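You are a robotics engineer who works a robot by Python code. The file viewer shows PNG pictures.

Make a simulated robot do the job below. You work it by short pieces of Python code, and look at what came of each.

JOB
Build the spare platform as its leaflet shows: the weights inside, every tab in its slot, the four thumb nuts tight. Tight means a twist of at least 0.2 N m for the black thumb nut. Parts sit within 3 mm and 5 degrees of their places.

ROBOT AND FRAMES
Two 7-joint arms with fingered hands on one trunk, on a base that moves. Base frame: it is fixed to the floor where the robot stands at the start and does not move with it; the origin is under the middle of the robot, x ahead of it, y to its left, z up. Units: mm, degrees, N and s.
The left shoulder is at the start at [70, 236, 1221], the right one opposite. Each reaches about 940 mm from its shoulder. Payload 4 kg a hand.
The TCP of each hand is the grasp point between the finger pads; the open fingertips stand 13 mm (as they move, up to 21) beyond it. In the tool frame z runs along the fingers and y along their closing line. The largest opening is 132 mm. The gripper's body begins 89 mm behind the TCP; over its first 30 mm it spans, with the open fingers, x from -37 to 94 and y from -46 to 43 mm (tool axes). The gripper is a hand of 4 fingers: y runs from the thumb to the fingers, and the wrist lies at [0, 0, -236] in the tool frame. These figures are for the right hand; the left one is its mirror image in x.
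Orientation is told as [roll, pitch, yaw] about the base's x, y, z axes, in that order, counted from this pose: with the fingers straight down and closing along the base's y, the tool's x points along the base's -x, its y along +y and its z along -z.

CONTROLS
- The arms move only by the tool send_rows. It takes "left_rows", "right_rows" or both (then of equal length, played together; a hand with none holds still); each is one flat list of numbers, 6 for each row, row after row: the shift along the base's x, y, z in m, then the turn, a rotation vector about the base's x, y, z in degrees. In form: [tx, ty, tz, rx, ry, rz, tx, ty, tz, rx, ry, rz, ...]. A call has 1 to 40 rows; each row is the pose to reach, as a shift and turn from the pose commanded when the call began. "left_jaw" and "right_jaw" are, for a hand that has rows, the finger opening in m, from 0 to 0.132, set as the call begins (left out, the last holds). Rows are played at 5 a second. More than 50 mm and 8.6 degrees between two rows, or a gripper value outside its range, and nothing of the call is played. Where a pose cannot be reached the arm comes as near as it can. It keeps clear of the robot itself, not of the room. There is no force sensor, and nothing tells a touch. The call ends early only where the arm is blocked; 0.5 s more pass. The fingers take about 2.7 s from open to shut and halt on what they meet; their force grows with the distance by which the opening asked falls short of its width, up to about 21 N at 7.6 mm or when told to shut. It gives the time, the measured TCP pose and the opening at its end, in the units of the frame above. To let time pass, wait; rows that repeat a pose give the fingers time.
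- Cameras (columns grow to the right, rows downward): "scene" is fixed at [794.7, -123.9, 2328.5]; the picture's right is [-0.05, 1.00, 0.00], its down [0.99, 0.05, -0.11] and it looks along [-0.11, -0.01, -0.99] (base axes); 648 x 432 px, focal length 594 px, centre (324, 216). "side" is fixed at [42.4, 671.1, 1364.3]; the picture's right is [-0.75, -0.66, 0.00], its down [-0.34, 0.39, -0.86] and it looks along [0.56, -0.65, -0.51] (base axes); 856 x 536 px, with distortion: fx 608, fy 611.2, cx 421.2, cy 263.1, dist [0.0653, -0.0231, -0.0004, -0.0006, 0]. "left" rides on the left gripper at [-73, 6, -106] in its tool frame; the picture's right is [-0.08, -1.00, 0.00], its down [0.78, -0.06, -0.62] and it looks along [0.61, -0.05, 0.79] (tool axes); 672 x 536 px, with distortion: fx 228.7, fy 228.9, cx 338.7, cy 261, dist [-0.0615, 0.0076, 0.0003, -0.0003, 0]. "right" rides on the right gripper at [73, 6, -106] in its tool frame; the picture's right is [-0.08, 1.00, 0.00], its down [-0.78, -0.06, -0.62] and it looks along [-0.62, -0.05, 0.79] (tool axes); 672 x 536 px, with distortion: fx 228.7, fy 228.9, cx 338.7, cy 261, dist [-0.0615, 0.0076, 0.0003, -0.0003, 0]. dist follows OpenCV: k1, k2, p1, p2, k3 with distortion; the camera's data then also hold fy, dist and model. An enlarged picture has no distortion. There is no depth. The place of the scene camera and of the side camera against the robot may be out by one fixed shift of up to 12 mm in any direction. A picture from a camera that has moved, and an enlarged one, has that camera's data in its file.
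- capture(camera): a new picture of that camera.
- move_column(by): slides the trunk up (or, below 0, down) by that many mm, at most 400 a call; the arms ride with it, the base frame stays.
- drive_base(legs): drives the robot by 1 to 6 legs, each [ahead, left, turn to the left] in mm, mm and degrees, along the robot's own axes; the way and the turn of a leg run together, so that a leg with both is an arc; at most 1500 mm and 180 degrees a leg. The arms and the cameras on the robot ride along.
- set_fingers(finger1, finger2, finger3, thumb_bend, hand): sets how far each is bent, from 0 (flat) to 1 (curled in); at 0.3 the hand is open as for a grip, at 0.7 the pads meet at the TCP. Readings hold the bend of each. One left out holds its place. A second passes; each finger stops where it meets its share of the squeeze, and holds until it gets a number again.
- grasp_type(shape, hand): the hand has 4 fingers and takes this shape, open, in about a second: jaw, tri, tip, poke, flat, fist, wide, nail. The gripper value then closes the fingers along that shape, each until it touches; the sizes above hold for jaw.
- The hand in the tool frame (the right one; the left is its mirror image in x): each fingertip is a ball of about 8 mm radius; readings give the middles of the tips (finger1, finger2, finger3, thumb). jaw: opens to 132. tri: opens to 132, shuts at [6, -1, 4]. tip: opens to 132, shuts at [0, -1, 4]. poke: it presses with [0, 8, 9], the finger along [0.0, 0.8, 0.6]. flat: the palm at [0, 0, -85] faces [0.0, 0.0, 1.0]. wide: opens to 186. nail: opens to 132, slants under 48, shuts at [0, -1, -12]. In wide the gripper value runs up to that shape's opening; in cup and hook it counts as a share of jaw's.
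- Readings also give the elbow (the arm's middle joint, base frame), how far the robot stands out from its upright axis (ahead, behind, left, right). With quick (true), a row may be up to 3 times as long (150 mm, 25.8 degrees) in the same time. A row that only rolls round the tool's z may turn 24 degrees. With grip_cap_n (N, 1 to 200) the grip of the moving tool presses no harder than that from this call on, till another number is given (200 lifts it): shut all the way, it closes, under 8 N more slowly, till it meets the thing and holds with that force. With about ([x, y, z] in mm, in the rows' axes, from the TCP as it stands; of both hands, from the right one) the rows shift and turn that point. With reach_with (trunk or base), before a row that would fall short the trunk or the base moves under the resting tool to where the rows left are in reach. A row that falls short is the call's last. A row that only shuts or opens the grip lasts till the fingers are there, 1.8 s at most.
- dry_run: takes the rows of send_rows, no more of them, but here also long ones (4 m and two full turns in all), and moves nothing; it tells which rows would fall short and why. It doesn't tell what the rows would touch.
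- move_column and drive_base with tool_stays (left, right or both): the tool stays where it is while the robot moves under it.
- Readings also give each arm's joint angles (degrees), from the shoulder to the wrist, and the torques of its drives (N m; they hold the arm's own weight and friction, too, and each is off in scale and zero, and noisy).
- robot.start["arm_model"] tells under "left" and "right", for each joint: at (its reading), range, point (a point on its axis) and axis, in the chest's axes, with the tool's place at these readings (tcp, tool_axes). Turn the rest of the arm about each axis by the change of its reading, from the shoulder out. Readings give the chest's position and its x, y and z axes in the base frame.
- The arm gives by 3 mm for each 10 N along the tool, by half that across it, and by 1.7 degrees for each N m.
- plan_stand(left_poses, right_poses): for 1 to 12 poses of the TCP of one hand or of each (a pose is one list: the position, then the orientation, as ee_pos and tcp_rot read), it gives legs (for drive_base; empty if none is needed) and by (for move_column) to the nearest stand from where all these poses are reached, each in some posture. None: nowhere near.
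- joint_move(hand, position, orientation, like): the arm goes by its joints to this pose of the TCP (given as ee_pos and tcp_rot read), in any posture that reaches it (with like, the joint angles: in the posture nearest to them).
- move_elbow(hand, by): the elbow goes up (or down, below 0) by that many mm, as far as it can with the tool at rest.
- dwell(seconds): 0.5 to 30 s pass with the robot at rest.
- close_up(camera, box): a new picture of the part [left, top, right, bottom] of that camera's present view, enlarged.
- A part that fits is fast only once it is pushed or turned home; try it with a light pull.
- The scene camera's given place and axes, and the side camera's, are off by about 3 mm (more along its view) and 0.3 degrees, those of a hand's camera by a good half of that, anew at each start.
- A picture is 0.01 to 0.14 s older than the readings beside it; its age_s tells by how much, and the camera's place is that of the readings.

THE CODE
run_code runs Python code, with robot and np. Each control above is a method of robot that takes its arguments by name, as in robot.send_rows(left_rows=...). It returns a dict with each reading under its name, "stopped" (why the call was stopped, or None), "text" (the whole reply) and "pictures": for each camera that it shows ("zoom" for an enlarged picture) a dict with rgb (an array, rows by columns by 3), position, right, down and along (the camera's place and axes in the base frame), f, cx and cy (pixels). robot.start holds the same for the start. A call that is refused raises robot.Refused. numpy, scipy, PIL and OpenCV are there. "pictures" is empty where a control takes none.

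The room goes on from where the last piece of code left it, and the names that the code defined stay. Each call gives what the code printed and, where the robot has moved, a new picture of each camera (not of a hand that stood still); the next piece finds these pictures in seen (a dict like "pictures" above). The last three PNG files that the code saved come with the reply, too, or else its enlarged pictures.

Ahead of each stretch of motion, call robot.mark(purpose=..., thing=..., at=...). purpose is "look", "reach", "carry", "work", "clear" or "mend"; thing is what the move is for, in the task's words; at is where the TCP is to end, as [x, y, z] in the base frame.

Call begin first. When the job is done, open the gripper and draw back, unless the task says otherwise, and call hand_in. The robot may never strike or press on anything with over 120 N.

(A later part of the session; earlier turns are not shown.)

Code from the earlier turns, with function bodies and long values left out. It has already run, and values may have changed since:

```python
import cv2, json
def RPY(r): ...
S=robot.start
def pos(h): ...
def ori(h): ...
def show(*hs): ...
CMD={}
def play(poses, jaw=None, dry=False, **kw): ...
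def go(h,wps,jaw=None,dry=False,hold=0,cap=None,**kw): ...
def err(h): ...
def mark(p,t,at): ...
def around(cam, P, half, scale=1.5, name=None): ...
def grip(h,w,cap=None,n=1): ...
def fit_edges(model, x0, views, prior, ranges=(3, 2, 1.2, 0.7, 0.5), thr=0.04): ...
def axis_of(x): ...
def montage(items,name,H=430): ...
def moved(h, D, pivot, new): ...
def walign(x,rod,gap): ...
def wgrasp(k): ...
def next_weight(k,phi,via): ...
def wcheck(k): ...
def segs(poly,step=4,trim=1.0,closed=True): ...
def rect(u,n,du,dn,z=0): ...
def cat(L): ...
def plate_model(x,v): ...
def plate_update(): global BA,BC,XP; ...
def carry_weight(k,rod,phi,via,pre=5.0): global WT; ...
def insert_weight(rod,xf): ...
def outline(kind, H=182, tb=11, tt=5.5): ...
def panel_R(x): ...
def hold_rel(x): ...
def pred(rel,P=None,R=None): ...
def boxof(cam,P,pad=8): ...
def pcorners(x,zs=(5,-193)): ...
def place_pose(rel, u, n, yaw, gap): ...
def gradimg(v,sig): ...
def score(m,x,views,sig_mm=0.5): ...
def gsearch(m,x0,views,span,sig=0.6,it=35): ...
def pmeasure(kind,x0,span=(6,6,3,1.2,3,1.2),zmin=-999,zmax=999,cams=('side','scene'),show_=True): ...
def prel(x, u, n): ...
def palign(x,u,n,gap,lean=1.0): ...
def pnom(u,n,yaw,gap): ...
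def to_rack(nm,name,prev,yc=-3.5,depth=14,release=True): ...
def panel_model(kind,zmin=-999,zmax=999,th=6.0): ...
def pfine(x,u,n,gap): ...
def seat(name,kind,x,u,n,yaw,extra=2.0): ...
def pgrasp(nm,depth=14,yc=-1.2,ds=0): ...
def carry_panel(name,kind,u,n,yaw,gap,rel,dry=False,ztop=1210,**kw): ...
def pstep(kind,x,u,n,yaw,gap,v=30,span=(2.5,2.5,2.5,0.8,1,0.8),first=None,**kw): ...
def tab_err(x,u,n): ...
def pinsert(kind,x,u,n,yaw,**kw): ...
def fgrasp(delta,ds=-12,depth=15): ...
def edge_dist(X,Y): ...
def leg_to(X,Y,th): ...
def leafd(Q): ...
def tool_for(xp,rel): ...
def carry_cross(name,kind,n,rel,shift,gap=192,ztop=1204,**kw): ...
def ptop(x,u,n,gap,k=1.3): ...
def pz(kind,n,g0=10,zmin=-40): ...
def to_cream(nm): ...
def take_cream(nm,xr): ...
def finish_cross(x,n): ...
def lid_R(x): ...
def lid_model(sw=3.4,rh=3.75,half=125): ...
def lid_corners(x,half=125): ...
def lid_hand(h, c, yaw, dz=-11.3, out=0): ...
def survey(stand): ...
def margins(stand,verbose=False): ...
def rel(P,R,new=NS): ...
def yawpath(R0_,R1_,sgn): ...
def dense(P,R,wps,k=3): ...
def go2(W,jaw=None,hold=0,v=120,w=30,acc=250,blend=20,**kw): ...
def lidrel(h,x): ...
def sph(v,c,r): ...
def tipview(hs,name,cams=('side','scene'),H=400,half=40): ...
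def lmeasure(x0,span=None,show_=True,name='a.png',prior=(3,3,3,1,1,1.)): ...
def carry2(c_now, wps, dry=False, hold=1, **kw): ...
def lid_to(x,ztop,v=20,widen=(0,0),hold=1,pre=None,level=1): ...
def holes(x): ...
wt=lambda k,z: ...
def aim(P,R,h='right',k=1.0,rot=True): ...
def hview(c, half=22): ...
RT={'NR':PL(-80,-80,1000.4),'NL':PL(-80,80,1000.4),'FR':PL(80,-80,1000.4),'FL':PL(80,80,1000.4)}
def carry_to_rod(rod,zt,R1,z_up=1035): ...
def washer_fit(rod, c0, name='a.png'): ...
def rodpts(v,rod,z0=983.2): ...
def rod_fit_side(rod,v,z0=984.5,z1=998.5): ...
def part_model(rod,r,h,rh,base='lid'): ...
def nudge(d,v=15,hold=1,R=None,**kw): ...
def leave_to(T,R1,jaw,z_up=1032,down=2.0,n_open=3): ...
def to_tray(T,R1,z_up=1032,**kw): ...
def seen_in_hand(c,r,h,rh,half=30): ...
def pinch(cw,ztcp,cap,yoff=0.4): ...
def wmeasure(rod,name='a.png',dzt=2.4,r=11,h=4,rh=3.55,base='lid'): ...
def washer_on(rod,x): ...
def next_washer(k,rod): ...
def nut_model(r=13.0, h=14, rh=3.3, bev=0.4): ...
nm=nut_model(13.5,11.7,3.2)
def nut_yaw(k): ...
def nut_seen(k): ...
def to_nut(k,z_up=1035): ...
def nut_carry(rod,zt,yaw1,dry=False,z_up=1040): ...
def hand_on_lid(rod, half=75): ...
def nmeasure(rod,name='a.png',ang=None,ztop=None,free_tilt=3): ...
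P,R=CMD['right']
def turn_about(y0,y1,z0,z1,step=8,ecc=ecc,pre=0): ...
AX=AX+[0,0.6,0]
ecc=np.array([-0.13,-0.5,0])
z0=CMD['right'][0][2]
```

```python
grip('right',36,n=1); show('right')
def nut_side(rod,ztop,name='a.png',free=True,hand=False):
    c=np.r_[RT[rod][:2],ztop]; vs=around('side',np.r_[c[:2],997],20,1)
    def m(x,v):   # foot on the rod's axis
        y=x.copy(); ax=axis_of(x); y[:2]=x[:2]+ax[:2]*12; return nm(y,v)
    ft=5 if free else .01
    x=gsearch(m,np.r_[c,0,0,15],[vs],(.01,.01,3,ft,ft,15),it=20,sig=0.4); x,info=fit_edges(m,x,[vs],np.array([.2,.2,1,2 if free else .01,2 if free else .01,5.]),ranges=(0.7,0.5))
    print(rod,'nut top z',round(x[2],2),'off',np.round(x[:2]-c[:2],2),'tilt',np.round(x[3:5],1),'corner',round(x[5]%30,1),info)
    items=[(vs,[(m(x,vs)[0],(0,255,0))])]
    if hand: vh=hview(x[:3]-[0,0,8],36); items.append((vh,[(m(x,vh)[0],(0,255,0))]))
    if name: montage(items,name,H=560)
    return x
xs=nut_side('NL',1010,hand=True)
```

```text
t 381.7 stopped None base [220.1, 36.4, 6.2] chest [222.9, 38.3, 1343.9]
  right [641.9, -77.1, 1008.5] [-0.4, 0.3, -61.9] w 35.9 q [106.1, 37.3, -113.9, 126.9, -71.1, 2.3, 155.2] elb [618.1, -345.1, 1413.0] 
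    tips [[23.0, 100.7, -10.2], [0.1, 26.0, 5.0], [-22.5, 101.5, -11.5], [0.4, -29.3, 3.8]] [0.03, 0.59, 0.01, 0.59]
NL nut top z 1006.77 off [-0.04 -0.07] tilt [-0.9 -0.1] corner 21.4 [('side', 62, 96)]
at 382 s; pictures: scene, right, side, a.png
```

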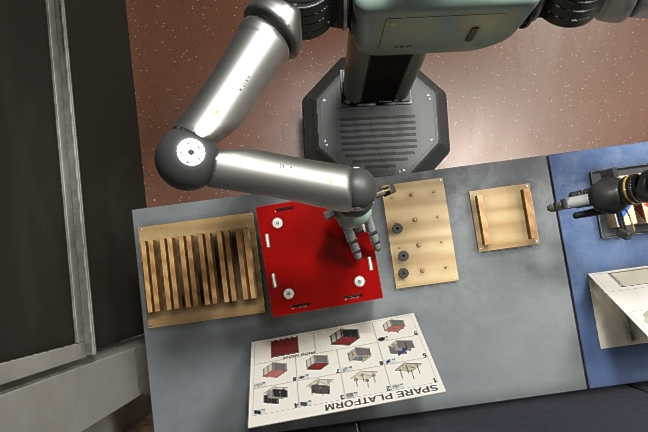

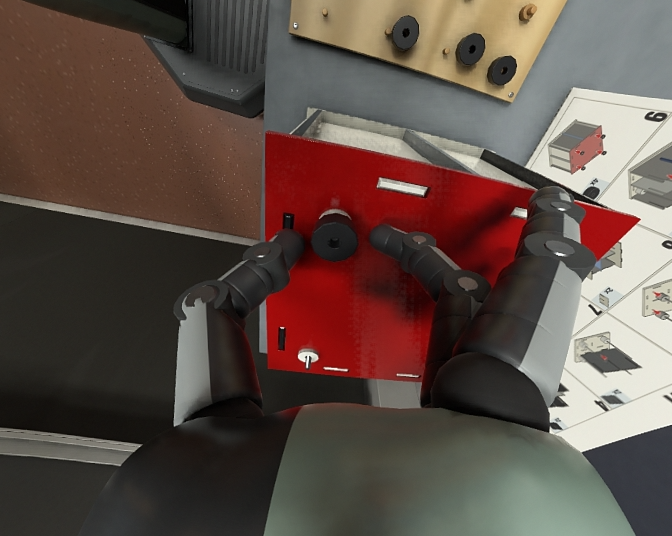

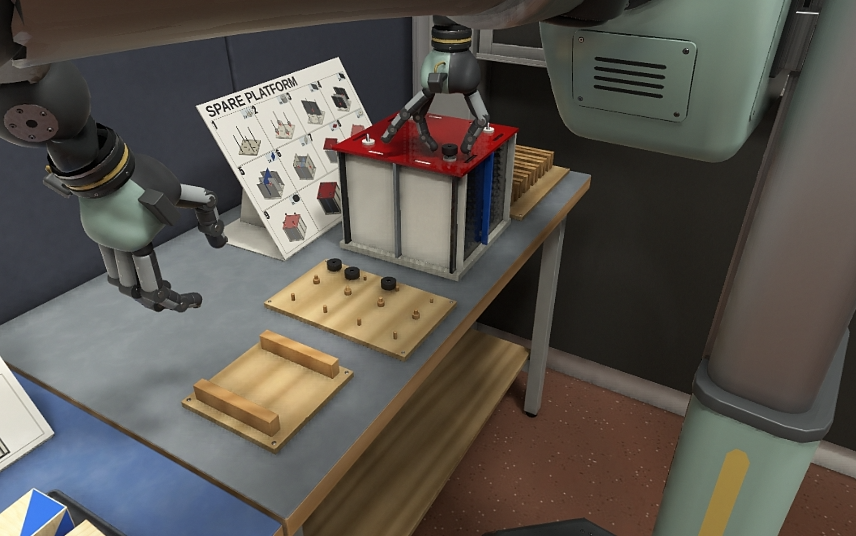

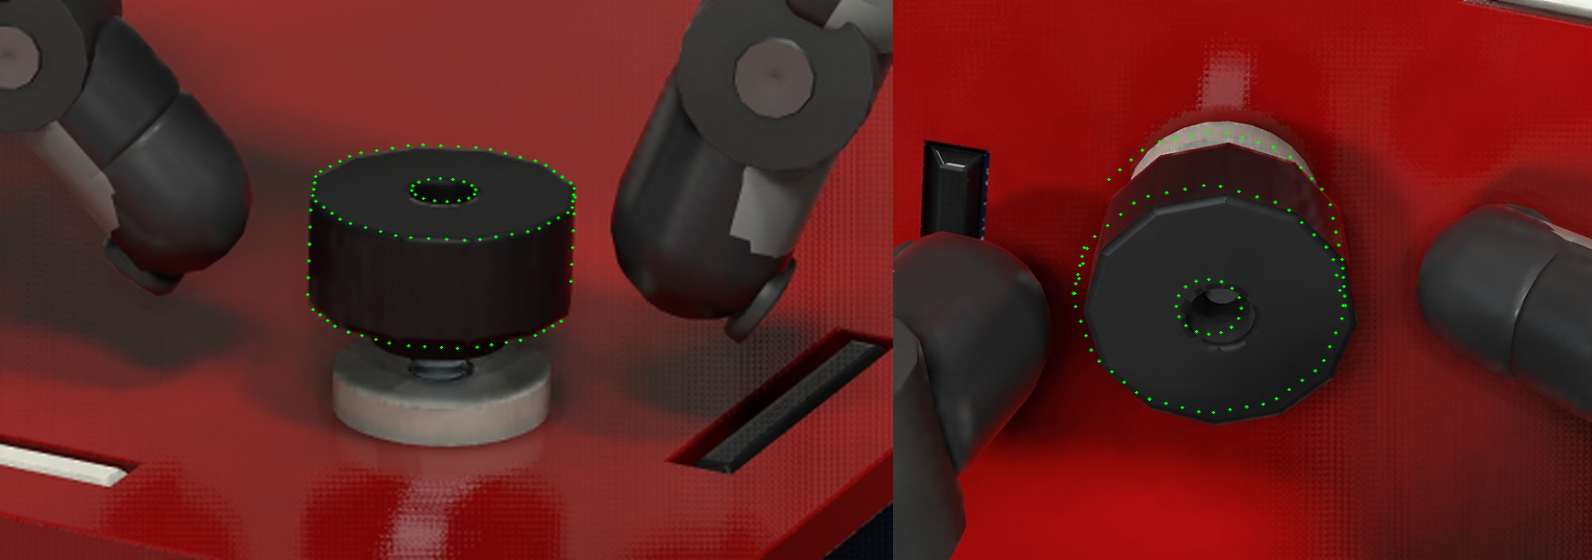

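```python
AXH=np.array([-0.6,0.3,0])     # the roll axis in the hand camera's tool coordinates
def nut_hand(rod,ztop,name=None):
    c=np.r_[RT[rod][:2],ztop]; vh=hview(c-[0,0,6],34)
    x=gsearch(nm,np.r_[c,0,0,15],[vh],(4,4,.01,.01,.01,15),it=20,sig=0.4); x,info=fit_edges(nm,x,[vh],np.array([2,2,.01,.01,.01,8]),ranges=(0.8,0.6))
    q=(x[:3]-pos('right'))@ori('right'); off=ori('right')@(q-AXH)
    print('   in hand',np.round(q,2),'rod - hand axis',np.round(off[:2],2),'corner',round(x[5]%30,1),'reading err',np.round(err('right')[0],1),'elb z',S['right_elbow'][2],'q7',S['right_joint angles'][6],'tq7',S['right_joint torques'][6],info)
    if name: montage([(vh,[(nm(x,vh)[0],(0,255,0))])],name,H=450)
    return off[:2],x
off,_=nut_hand('NL',xs[2])
def roll_rows(P0,P1,y0,y1,step=24,lead=1):
    n=int(np.ceil(abs(y1-y0)/step-1e-9))
    return [(np.array(P0,float),RPY([0,0,y0]))]*lead+[(np.array(P0)+(np.array(P1)-P0)*k/n,RPY([0,0,y0+(y1-y0)*k/n])) for k in range(1,n+1)]
AX=np.r_[CMD['right'][0][:2]+0.6*off,0]; print(AX-RT['NL'])
P0=CMD['right'][0]; P1=np.r_[AX[:2],xs[2]-1.5]
try:
    play({'right':roll_rows(P0,P1,-62,250,lead=0)})
except robot.Refused as e:
    print('refused',e); play({'right':roll_rows(P1,P1,-62,250,lead=1)})
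show('right'); off,_=nut_hand('NL',xs[2],'a.png')
```

```text
in hand [ 0.04 -1.01  1.74] rod - hand axis [-1.47 -0.05] corner 16.7 reading err [ 2.1 -0.7  0.3] elb z 1413.0 q7 155.2 tq7 -0.09 [('hand', 77, 96)]
[   -0.77     0.5  -1000.4 ]
t 384.8 stopped None base [220.1, 36.4, 6.2] chest [222.0, 38.3, 1346.4]
  right [638.4, -76.5, 1006.4] [-0.2, -0.1, -109.9] w 35.4 q [118.0, 31.0, -129.9, 128.0, -56.6, 4.8, -154.1] elb [612.8, -320.7, 1472.4] 
    tips [[23.2, 103.8, -12.3], [0.1, 26.0, 5.0], [-23.4, 101.3, -9.9], [0.4, -29.3, 3.8]] [0.01, 0.59, 0.02, 0.59]
   in hand [-0.59  0.49 -0.36] rod - hand axis [ 0.18 -0.06] corner 24.9 reading err [-0.5 -0.   1.1] elb z 1472.4 q7 -154.1 tq7 0.02 [('hand', 87, 96)]
at 385 s; pictures: scene, right, side, a.png
```

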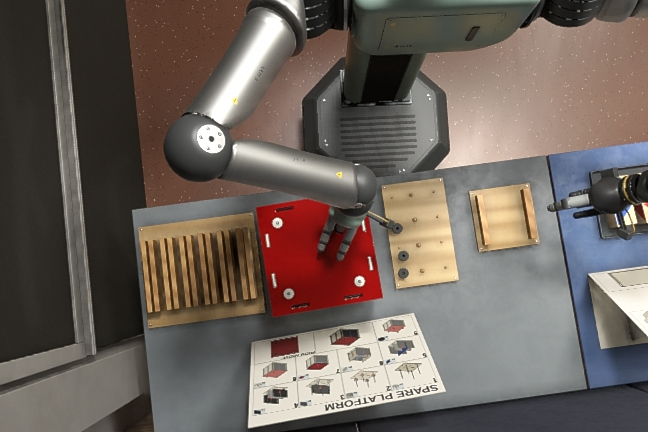

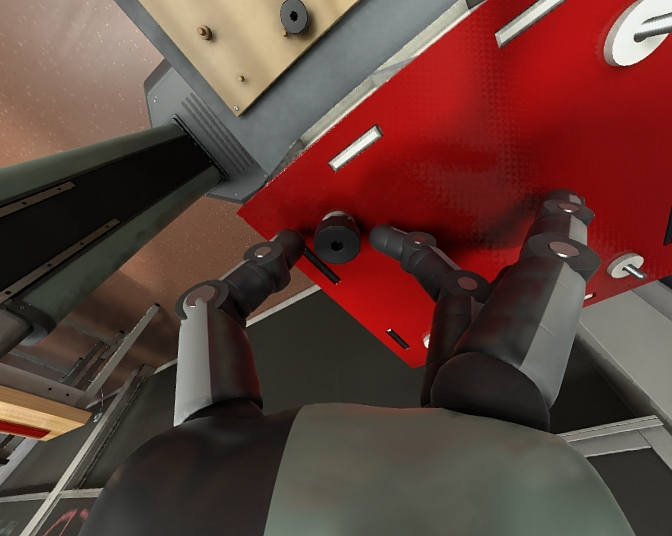

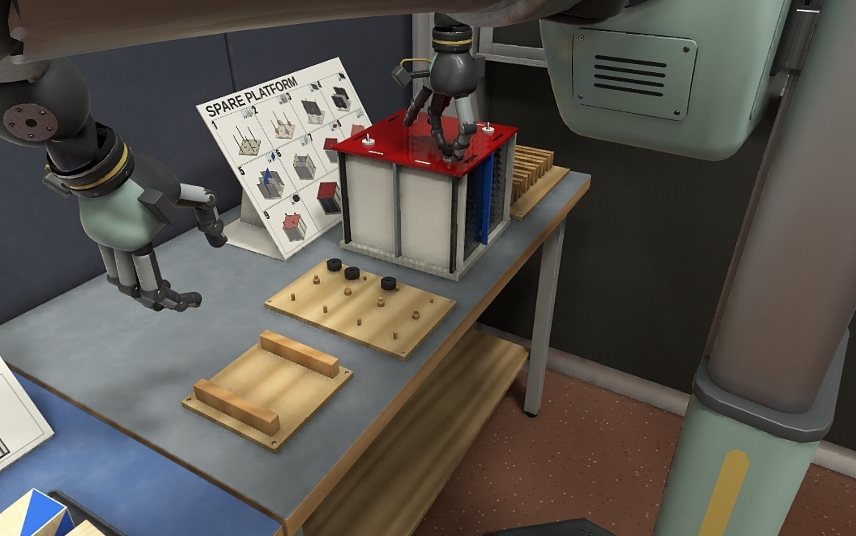

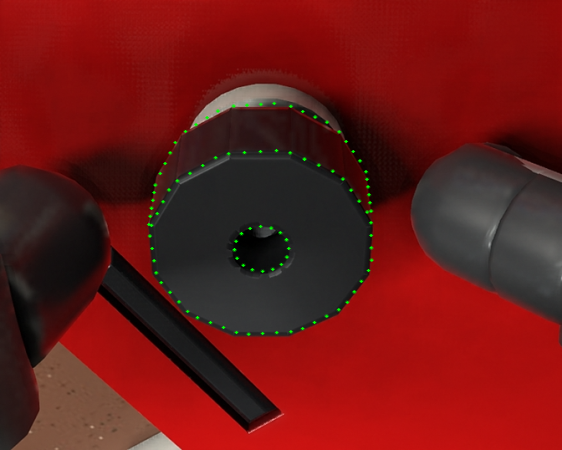

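```python
def drive(y0,y1,push,feed,cap=12,step=24,dxy=(0,0)):
    P=CMD['right'][0].copy()
    ps=[CMD['right']]+roll_rows(P-[0,0,push],P+np.r_[dxy,-push-feed],y0,y1,step,lead=1 if push else 0)
    r=play({'right':ps},jaw={'right':0},grip_cap_n=cap)
    print('drive: t',S['time'],'w',S['right_gripper_width'],'yaw err',round((S['right_tcp_rot'][2]-y1+180)%360-180,2),'err',np.round(err('right')[0],1),'tq',S['right_joint torques'],'tips',S['right_fingertips'][1],S['right_fingertips'][3])
    return r
drive(250,-62,0.8,1.0,step=16,dxy=(-0.6,0))
xs=nut_side('NL',1005.8,hand=True); off,_=nut_hand('NL',xs[2])
```

```text
drive: t 390.6 w 20.3 yaw err -0.1 err [ 0.5 -1.1  1.5] tq [23.03, -1.45, 6.95, -0.22, 0.12, -0.13, -0.08] tips [0.0, 17.6, 4.3] [0.3, -18.9, 4.2]
NL nut top z 1005.63 off [-0.03 -0.06] tilt [-0.  -0.2] corner 16.7 [('side', 79, 96)]
   in hand [-1.08  0.28 -0.64] rod - hand axis [ 0.21 -0.44] corner 8.8 reading err [ 0.5 -1.1  1.5] elb z 1415.2 q7 155.7 tq7 -0.08 [('hand', 81, 96)]
at 391 s; pictures: scene, right, side, a.png
```

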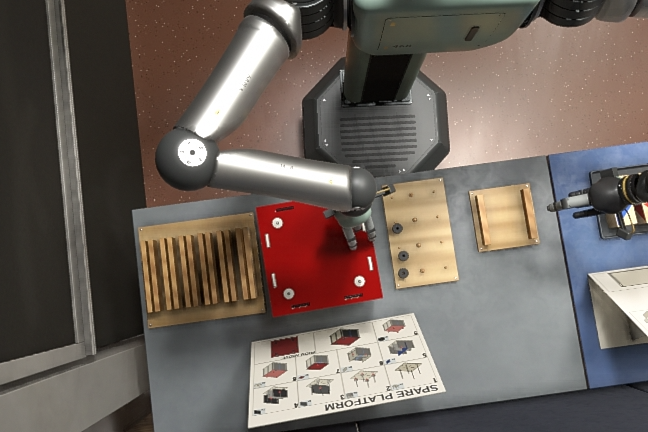

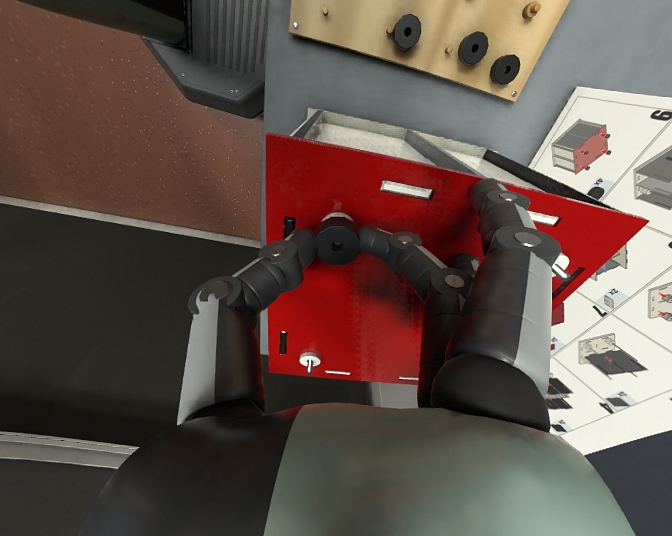

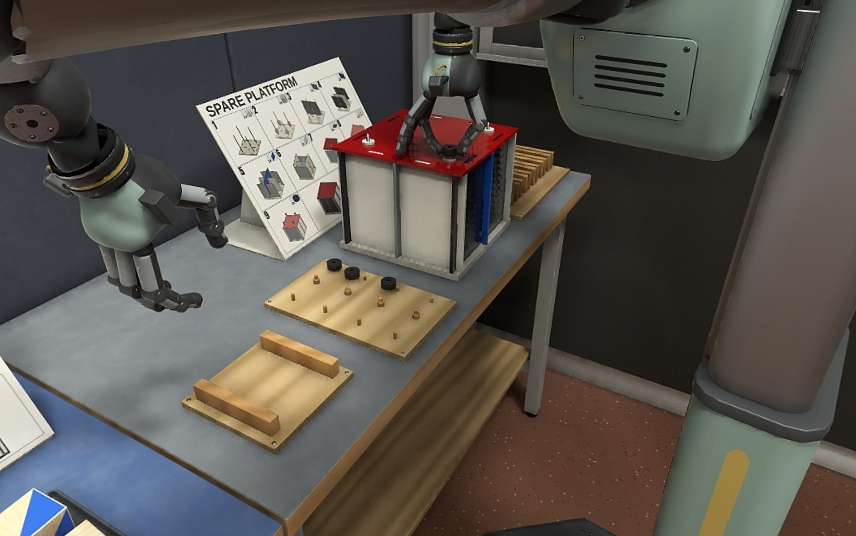

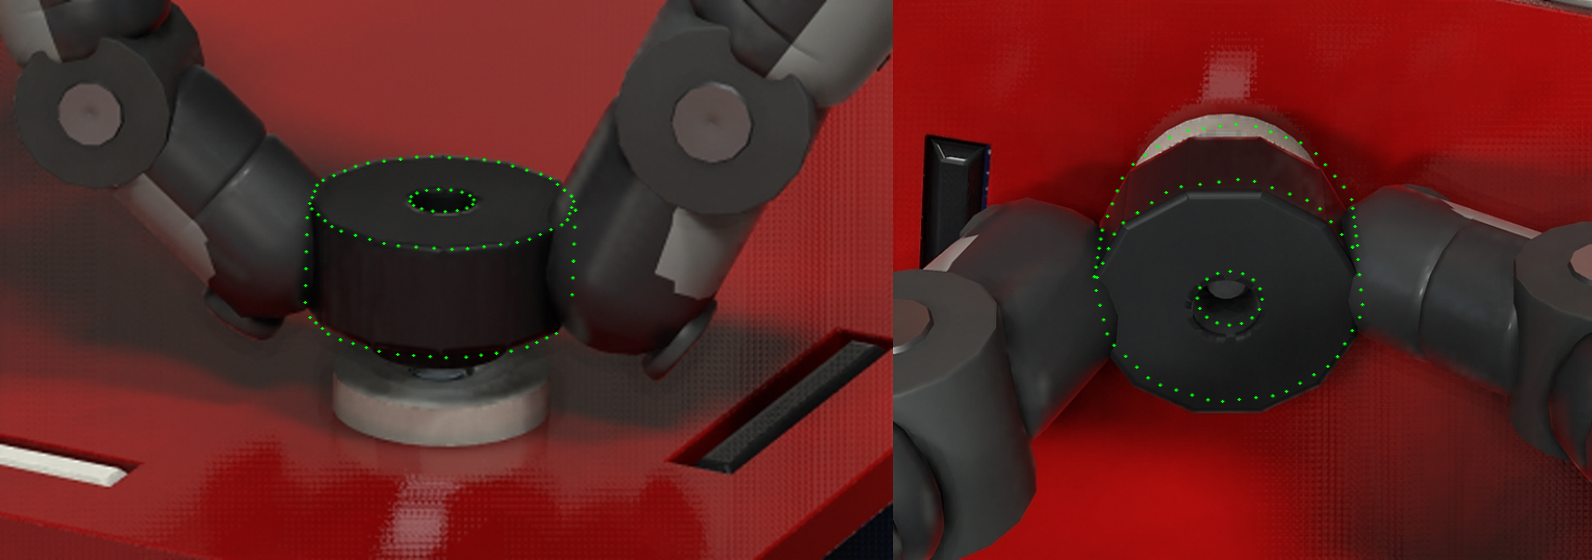

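```python
def back(y0,y1,ztop,dxy=(0,0)):
    P=CMD['right'][0].copy(); P1=np.r_[P[:2]+dxy,ztop-1.3]
    return play({'right':[CMD['right']]+roll_rows(P,P1,y0,y1,24,lead=0)},jaw={'right':35})
YAW=-62; HIST=[]
for i in range(2):
    back(YAW,234,xs[2],dxy=(0.6,0)); off,xh=nut_hand('NL',xs[2])
    if np.linalg.norm(off)>2: break
    drive(234,-66,0,1.1,dxy=(-0.6,0)); YAW=-66
    z_=xs[2]; xs=nut_side('NL',z_-1,hand=True,free=False); off,xh=nut_hand('NL',xs[2]); HIST.append(xs[2])
    if z_-xs[2]<0.7: break
```

```text
in hand [-0.72  0.71 -0.14] rod - hand axis [ 0.27 -0.34] corner 14.3 reading err [-0.2 -0.9  1.2] elb z 1458.4 q7 -138.7 tq7 -0.02 [('hand', 84, 96)]
drive: t 398.8 w 23.5 yaw err -0.2 err [ 0.7 -0.8  1.8] tq [23.18, -1.36, 7.01, -0.43, -0.22, -0.09, -0.03] tips [0.6, 17.5, 4.5] [0.3, -19.7, 2.7]
NL nut top z 1004.88 off [-0.02 -0.06] tilt [ 0. -0.] corner 19.8 [('side', 73, 96)]
   in hand [-1.22  0.43  0.12] rod - hand axis [ 0.37 -0.52] corner 16.1 reading err [ 0.7 -0.8  1.8] elb z 1406.0 q7 159.5 tq7 -0.03 [('hand', 82, 96)]
   in hand [ 0.34  0.72 -0.78] rod - hand axis [0.9  0.51] corner 18.8 reading err [ 0.3 -0.8  0.5] elb z 1461.7 q7 -138.4 tq7 -0.02 [('hand', 90, 96)]
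drive: t 407.4 w 21.5 yaw err 0.0 err [ 1.1 -0.7  0.3] tq [23.3, -1.27, 6.51, -0.32, 0.14, -0.24, -0.06] tips [-0.1, 18.3, 5.0] [-0.5, -18.7, 2.3]
NL nut top z 1003.95 off [-0.09 -0.11] tilt [-0.  0.] corner 18.2 [('side', 66, 96)]
   in hand [-0.27  0.6  -1.16] rod - hand axis [0.14 0.43] corner 11.8 reading err [ 1.1 -0.7  0.3] elb z 1405.7 q7 159.3 tq7 -0.06 [('hand', 81, 96)]
at 407 s; pictures: scene, right, side, a.png
```

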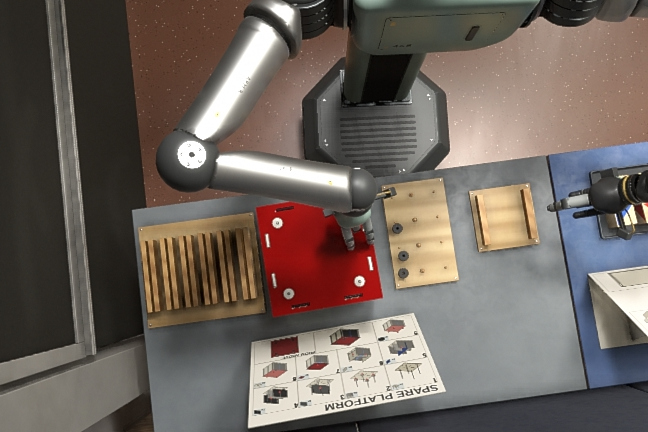

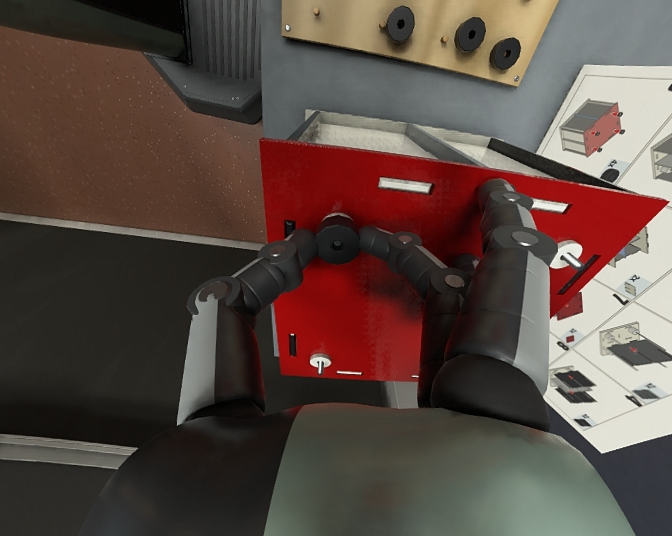

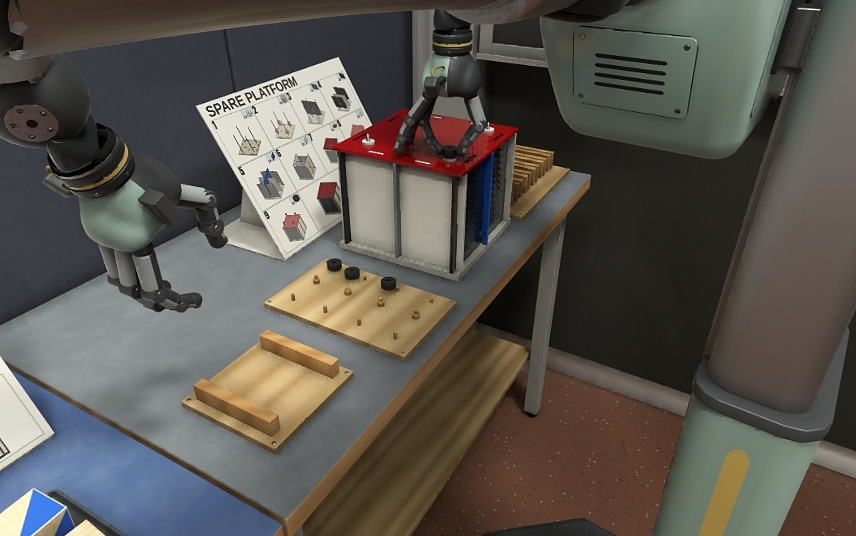

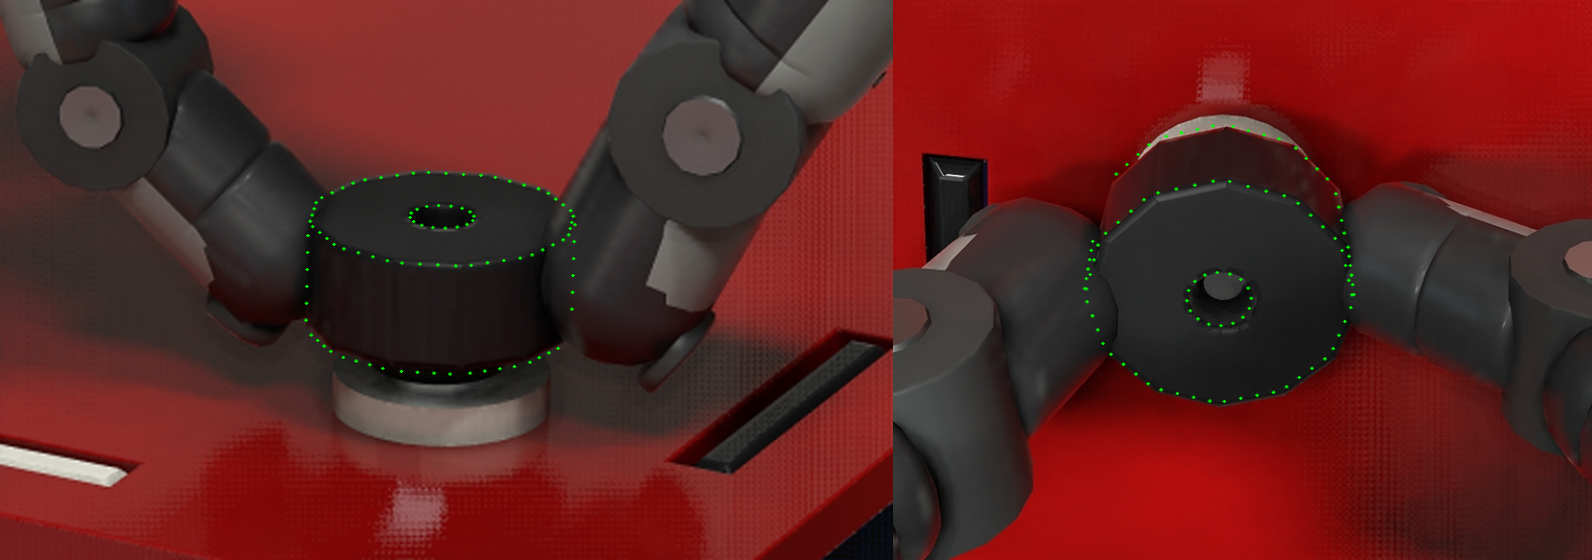

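```python
def nut_angle(rod,ztop,name=None,verbose=True):
    c=np.r_[RT[rod][:2],ztop]; vh=hview(c-[0,0,6],26)
    x=gsearch(nm,np.r_[c,0,0,15],[vh],(4,4,.01,.01,.01,15),it=12,sig=0.5); c=x[:3].copy()
    d=vh.pose()[0]-c; a0=np.arctan2(d[1],d[0]); img=vh.rgb.astype(np.float32)
    A=np.r_[a0+np.radians(np.arange(-52,52.1,1.5)),a0+np.pi+np.radians(np.arange(-55,55.1,1.5))]; near=np.arange(len(A))<70
    rr=np.arange(11.4,15.6,0.04); rad=[]
    for a_,n_ in zip(A,near):
        P=c-[0,0,11.5 if n_ else 0.4]+np.outer(rr,[np.cos(a_),np.sin(a_),0]); p=(vh.proj(P)-0.5).astype(np.float32)
        g=cv2.remap(img[:,:,0],p[:,0][None],p[:,1][None],cv2.INTER_LINEAR)[0]; g=np.gradient(cv2.GaussianBlur(np.log(g+15)[None],(0,0),2.5)[0]); rad.append(rr[np.argmax(np.abs(g))])
    rad=np.array(rad); best=None
    for ph in np.arange(0,30,0.25):
        poly=13.0/np.cos(np.radians((np.degrees(A)-ph)%30-15)); cost=0
        for sel in(near,~near):
            B=np.c_[np.ones(sel.sum()),np.cos(A[sel]),np.sin(A[sel])]; y=rad[sel]-poly[sel]; w=np.ones(len(y))
            for _ in range(4):
                co=np.linalg.lstsq(B*w[:,None],y*w,rcond=None)[0]; r_=y-B@co; w=1/np.sqrt(1+(r_/0.1)**2)
            cost+=np.log1p((r_/0.08)**2).sum()
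        if best is None or cost<best[0]: best=(cost,ph)
    yaw=S['right_tcp_rot'][2]; q=(c-pos('right'))@ori('right'); off=(ori('right')@(q-AXH))[:2]
    if verbose: print('   corner',best[1],'to the closing line',round((best[1]-yaw)%30,1),'(15 = on flats) cost',round(best[0]),'in hand',np.round(q,2),'rod - axis',np.round(off,2),'tq7',S['right_joint torques'][6])
    if name:
        x[5]=best[1]; montage([(vh,[(nm(x,vh)[0],(0,255,0))])],name,H=536)
    return best[1],off
an,off=nut_angle('NL',xs[2],'b.png')
back(YAW,234,xs[2],dxy=(0.6,0)); an,off=nut_angle('NL',xs[2])
drive(234,-66,0,0.9,dxy=(-0.6,0)); YAW=-66
z_=xs[2]; xs=nut_side('NL',z_-0.8,hand=True,free=False); an,off=nut_angle('NL',xs[2],'c.png')
```

```text
corner 18.5 to the closing line 24.5 (15 = on flats) cost 95 in hand [-0.28  0.4  -1.16] rod - axis [-0.03  0.33] tq7 -0.06
   corner 18.75 to the closing line 24.7 (15 = on flats) cost 207 in hand [-2.16  0.99 -0.05] rod - axis [-0.35 -1.67] tq7 -0.07
drive: t 415.4 w 22.5 yaw err -0.1 err [-0.4 -0.2 -0.1] tq [21.97, -0.36, 6.21, 0.43, -0.91, 0.05, 0.0] tips [-0.2, 18.0, 5.8] [0.7, -20.4, 2.7]
NL nut top z 1003.09 off [-0.07 -0.31] tilt [ 0. -0.] corner 16.0 [('side', 74, 96)]
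   corner 16.25 to the closing line 22.3 (15 = on flats) cost 90 in hand [-0.9   0.62 -1.49] rod - axis [ 0.42 -0.15] tq7 0.0
at 415 s; pictures: scene, side, b.png, a.png, c.png
```

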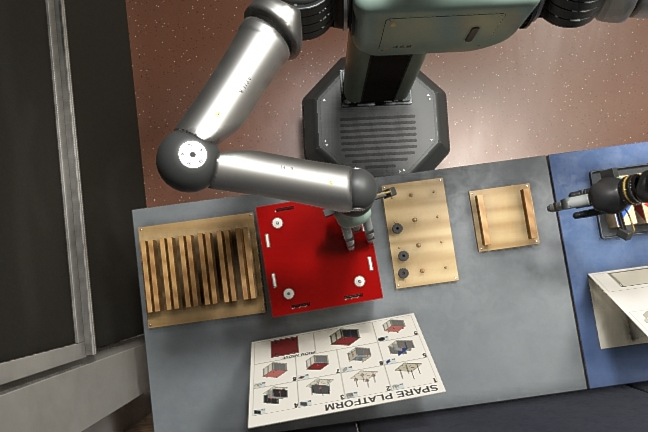

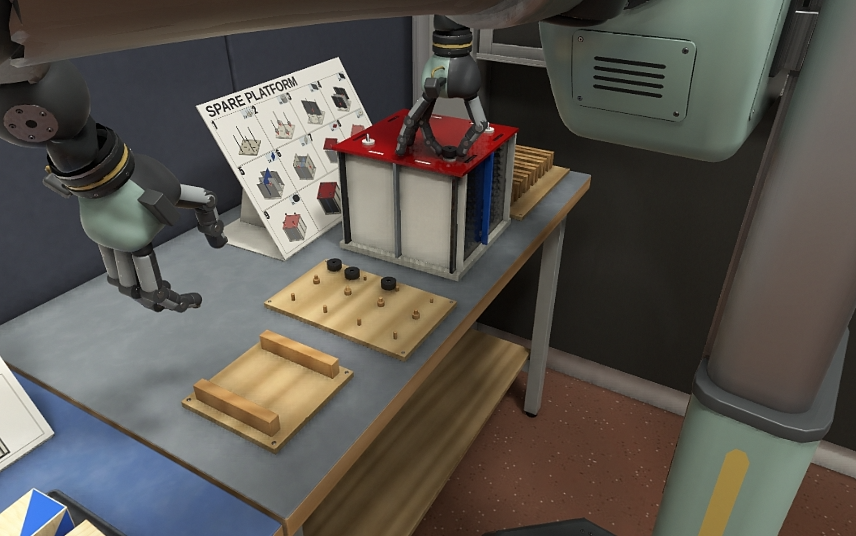

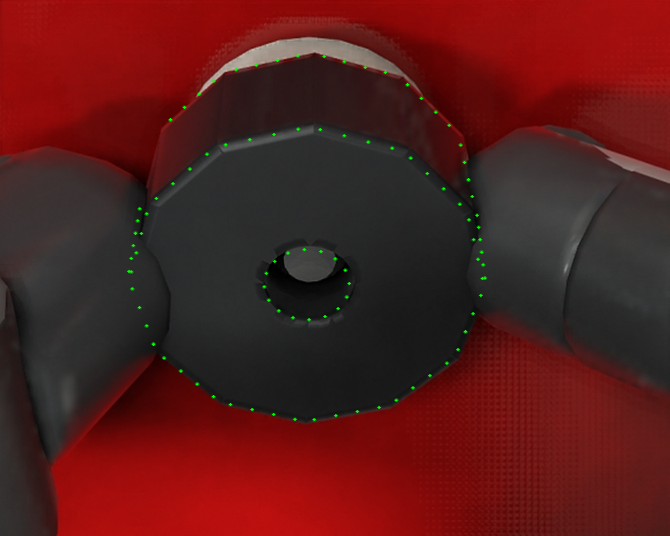

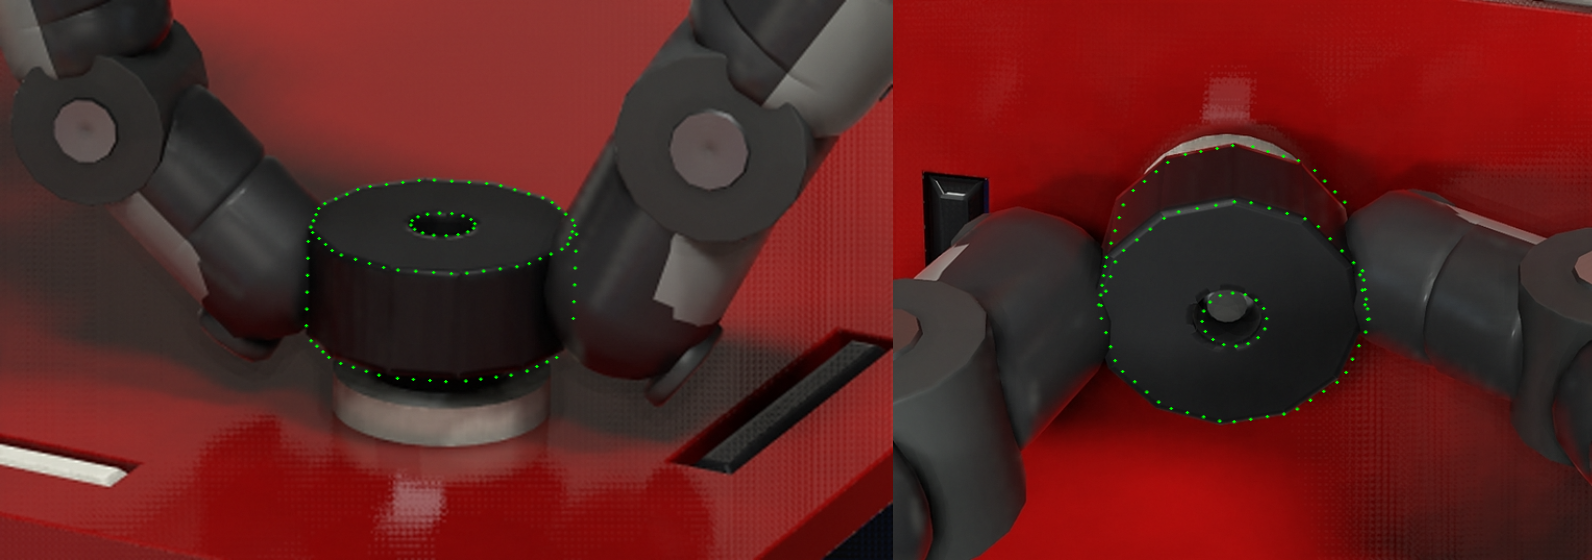

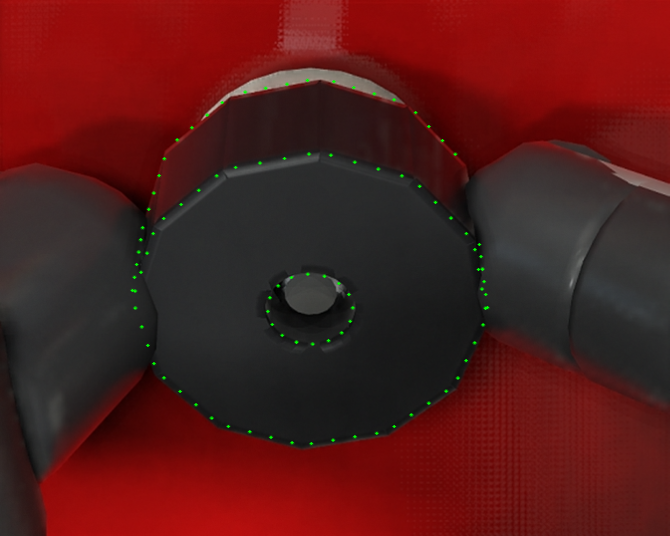

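```python
back(YAW,241,xs[2],dxy=(0.6,0)); an,off=nut_angle('NL',xs[2])
def drive2(y0,y1,feed,cap=12,step=24,off=(0,0),close=True,dxy=(0,0)):
    P=CMD['right'][0].copy(); P0=P+np.r_[off,0]
    ps=([CMD['right']] if close else [])+roll_rows(P0,P0+np.r_[dxy,-feed],y0,y1,step,lead=0)
    r=play({'right':ps},jaw={'right':0} if close else None,grip_cap_n=cap)
    print('drive to',y1,'t',S['time'],'w',S['right_gripper_width'],'yaw err',round((S['right_tcp_rot'][2]-y1+180)%360-180,2),'err',np.round(err('right')[0],1),'tq',S['right_joint torques'],'tips',S['right_fingertips'][1],S['right_fingertips'][3])
    return r
drive2(241,91,0.4,step=15,off=0.5*off); YAW=91
xs=nut_side('NL',xs[2]-0.4,hand=True,free=False); an,off=nut_angle('NL',xs[2],'c.png')
```

```text
corner 16.75 to the closing line 15.4 (15 = on flats) cost 187 in hand [-0.9  -0.15 -1.99] rod - axis [-0.53 -0.05] tq7 -0.05
drive to 91 t 423.5 w 24.0 yaw err 0.2 err [ 0.5 -0.7 -0.2] tq [24.01, -0.72, 6.87, 0.08, -0.83, -0.02, -0.01] tips [-0.3, 18.0, 4.6] [0.7, -20.5, 3.7]
NL nut top z 1002.76 off [-0.11 -0.18] tilt [-0.  0.] corner 21.7 [('side', 73, 96)]
   corner 21.75 to the closing line 20.5 (15 = on flats) cost 187 in hand [-0.57  0.93 -1.56] rod - axis [-0.63 -0.03] tq7 -0.01
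at 423 s; pictures: scene, right, side, a.png, c.png
```

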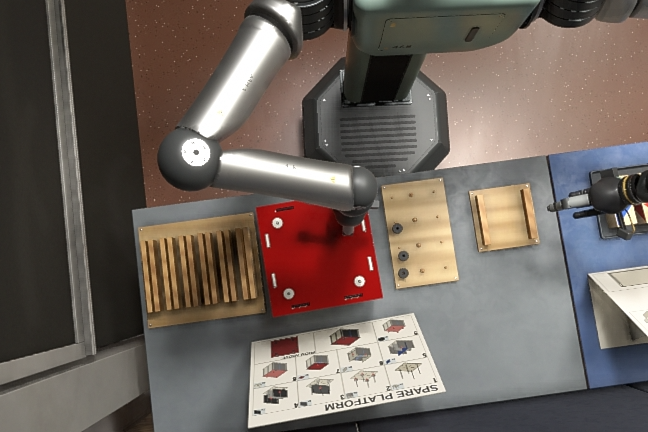

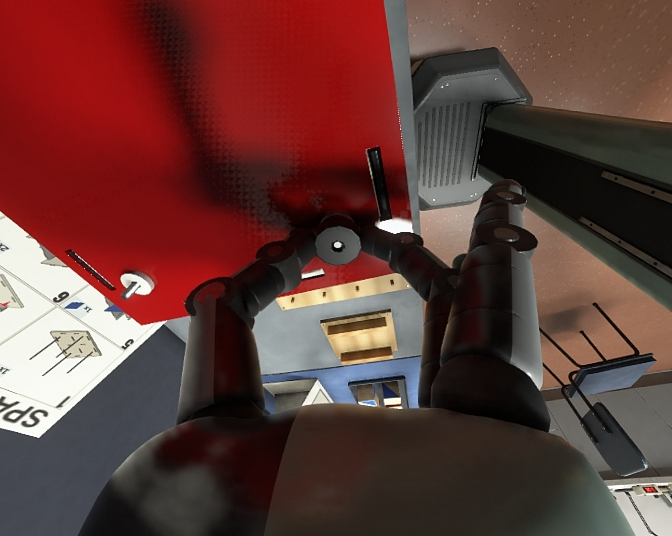

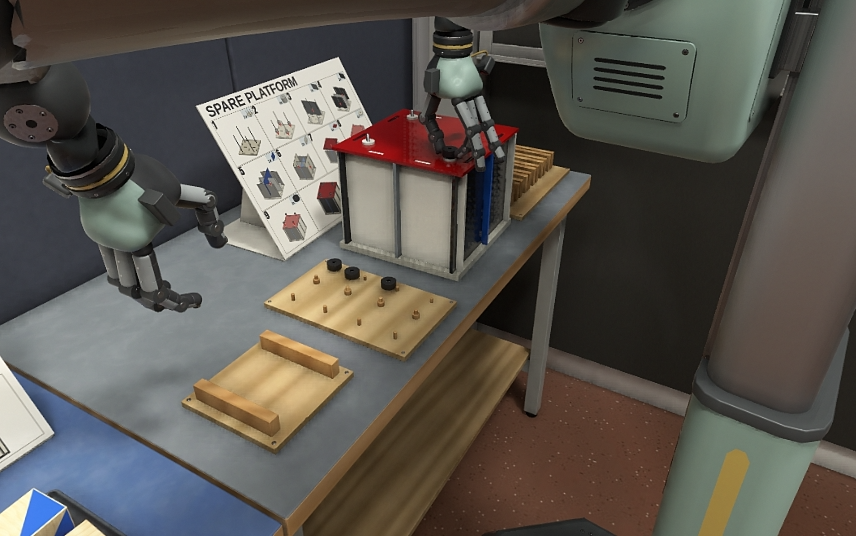

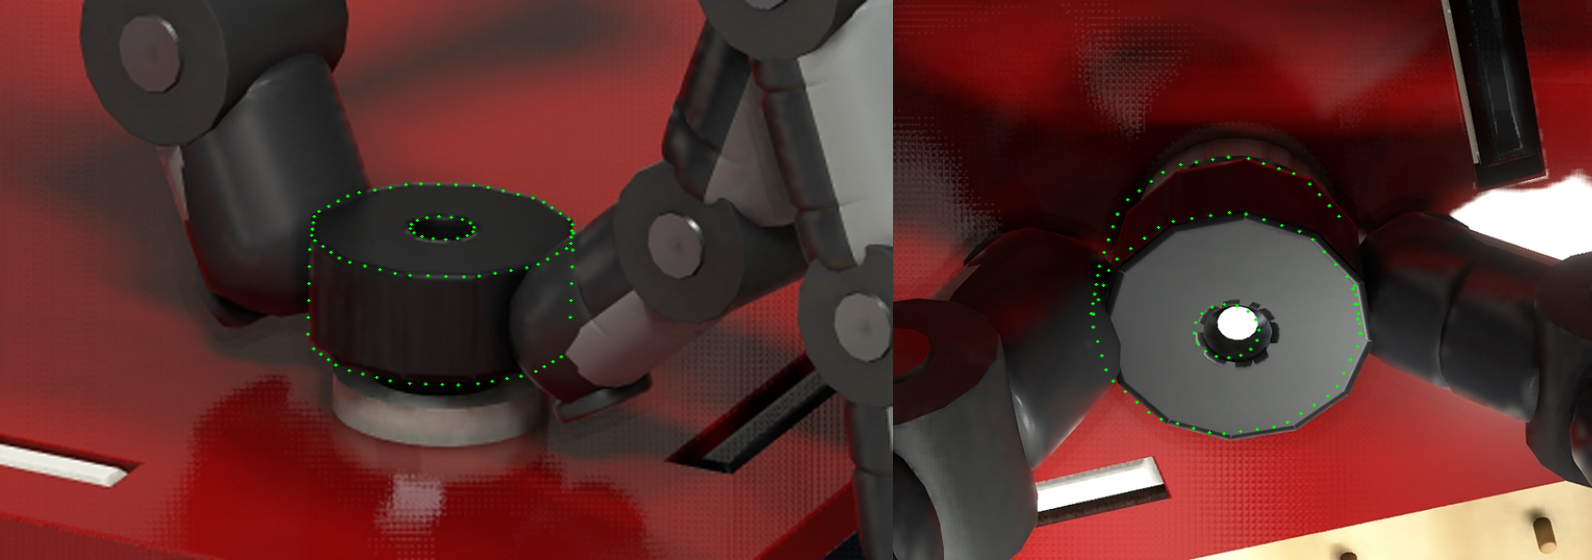

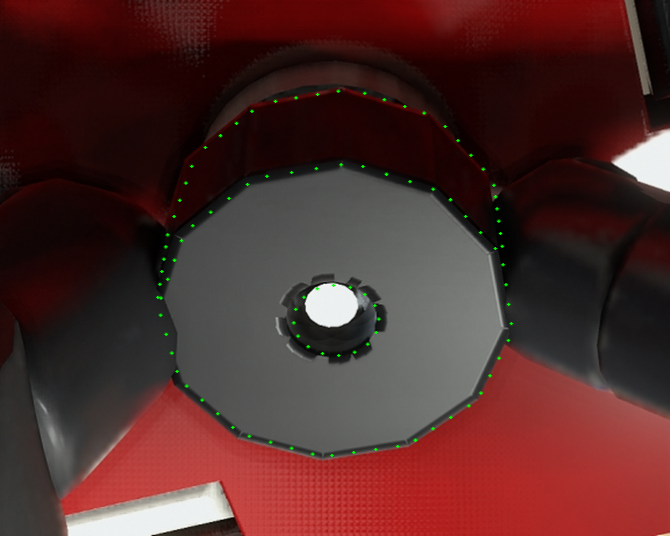

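```python
for i in range(5):
    drive2(YAW,YAW-30,0.05,step=10,close=False); YAW-=30
    an,off=nut_angle('NL',1002.6,'c.png'); rel_=(an-S['right_tcp_rot'][2])%30
    if abs(S['right_joint torques'][6]+0.05)>0.13 or abs((rel_-20.5+15)%30-15)>4: break
xs=nut_side('NL',1002.6,hand=True,free=False)
```

```text
drive to 61 t 424.8 w 23.9 yaw err 0.1 err [-0.2  0.3  0.9] tq [25.49, -0.85, 7.45, -0.86, -0.28, -0.14, -0.1] tips [-0.3, 18.0, 4.6] [0.7, -20.5, 3.7]
   corner 24.5 to the closing line 23.4 (15 = on flats) cost 133 in hand [-1.65  0.22 -0.4 ] rod - axis [0.57 0.89] tq7 -0.1
drive to 31 t 425.9 w 24.0 yaw err -0.2 err [-0.1  0.3  1.2] tq [25.4, -0.5, 7.89, -0.72, -0.07, -0.19, -0.06] tips [-0.3, 18.0, 4.6] [0.7, -20.5, 3.7]
   corner 25.0 to the closing line 24.2 (15 = on flats) cost 89 in hand [-1.06  0.29 -0.1 ] rod - axis [0.4  0.23] tq7 -0.06
drive to 1 t 426.9 w 23.6 yaw err -0.1 err [0.1 0.2 1.4] tq [25.61, -1.38, 8.26, -1.19, -0.27, -0.2, 0.04] tips [-0.3, 18.0, 4.6] [0.7, -20.5, 3.7]
   corner 27.75 to the closing line 26.8 (15 = on flats) cost 78 in hand [-0.93  0.3  -0.01] rod - axis [0.33 0.01] tq7 0.04
NL nut top z 1002.44 off [-0.07 -0.08] tilt [-0. -0.] corner 3.4 [('side', 68, 96)]
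at 427 s; pictures: scene, right, side, c.png, a.png
```

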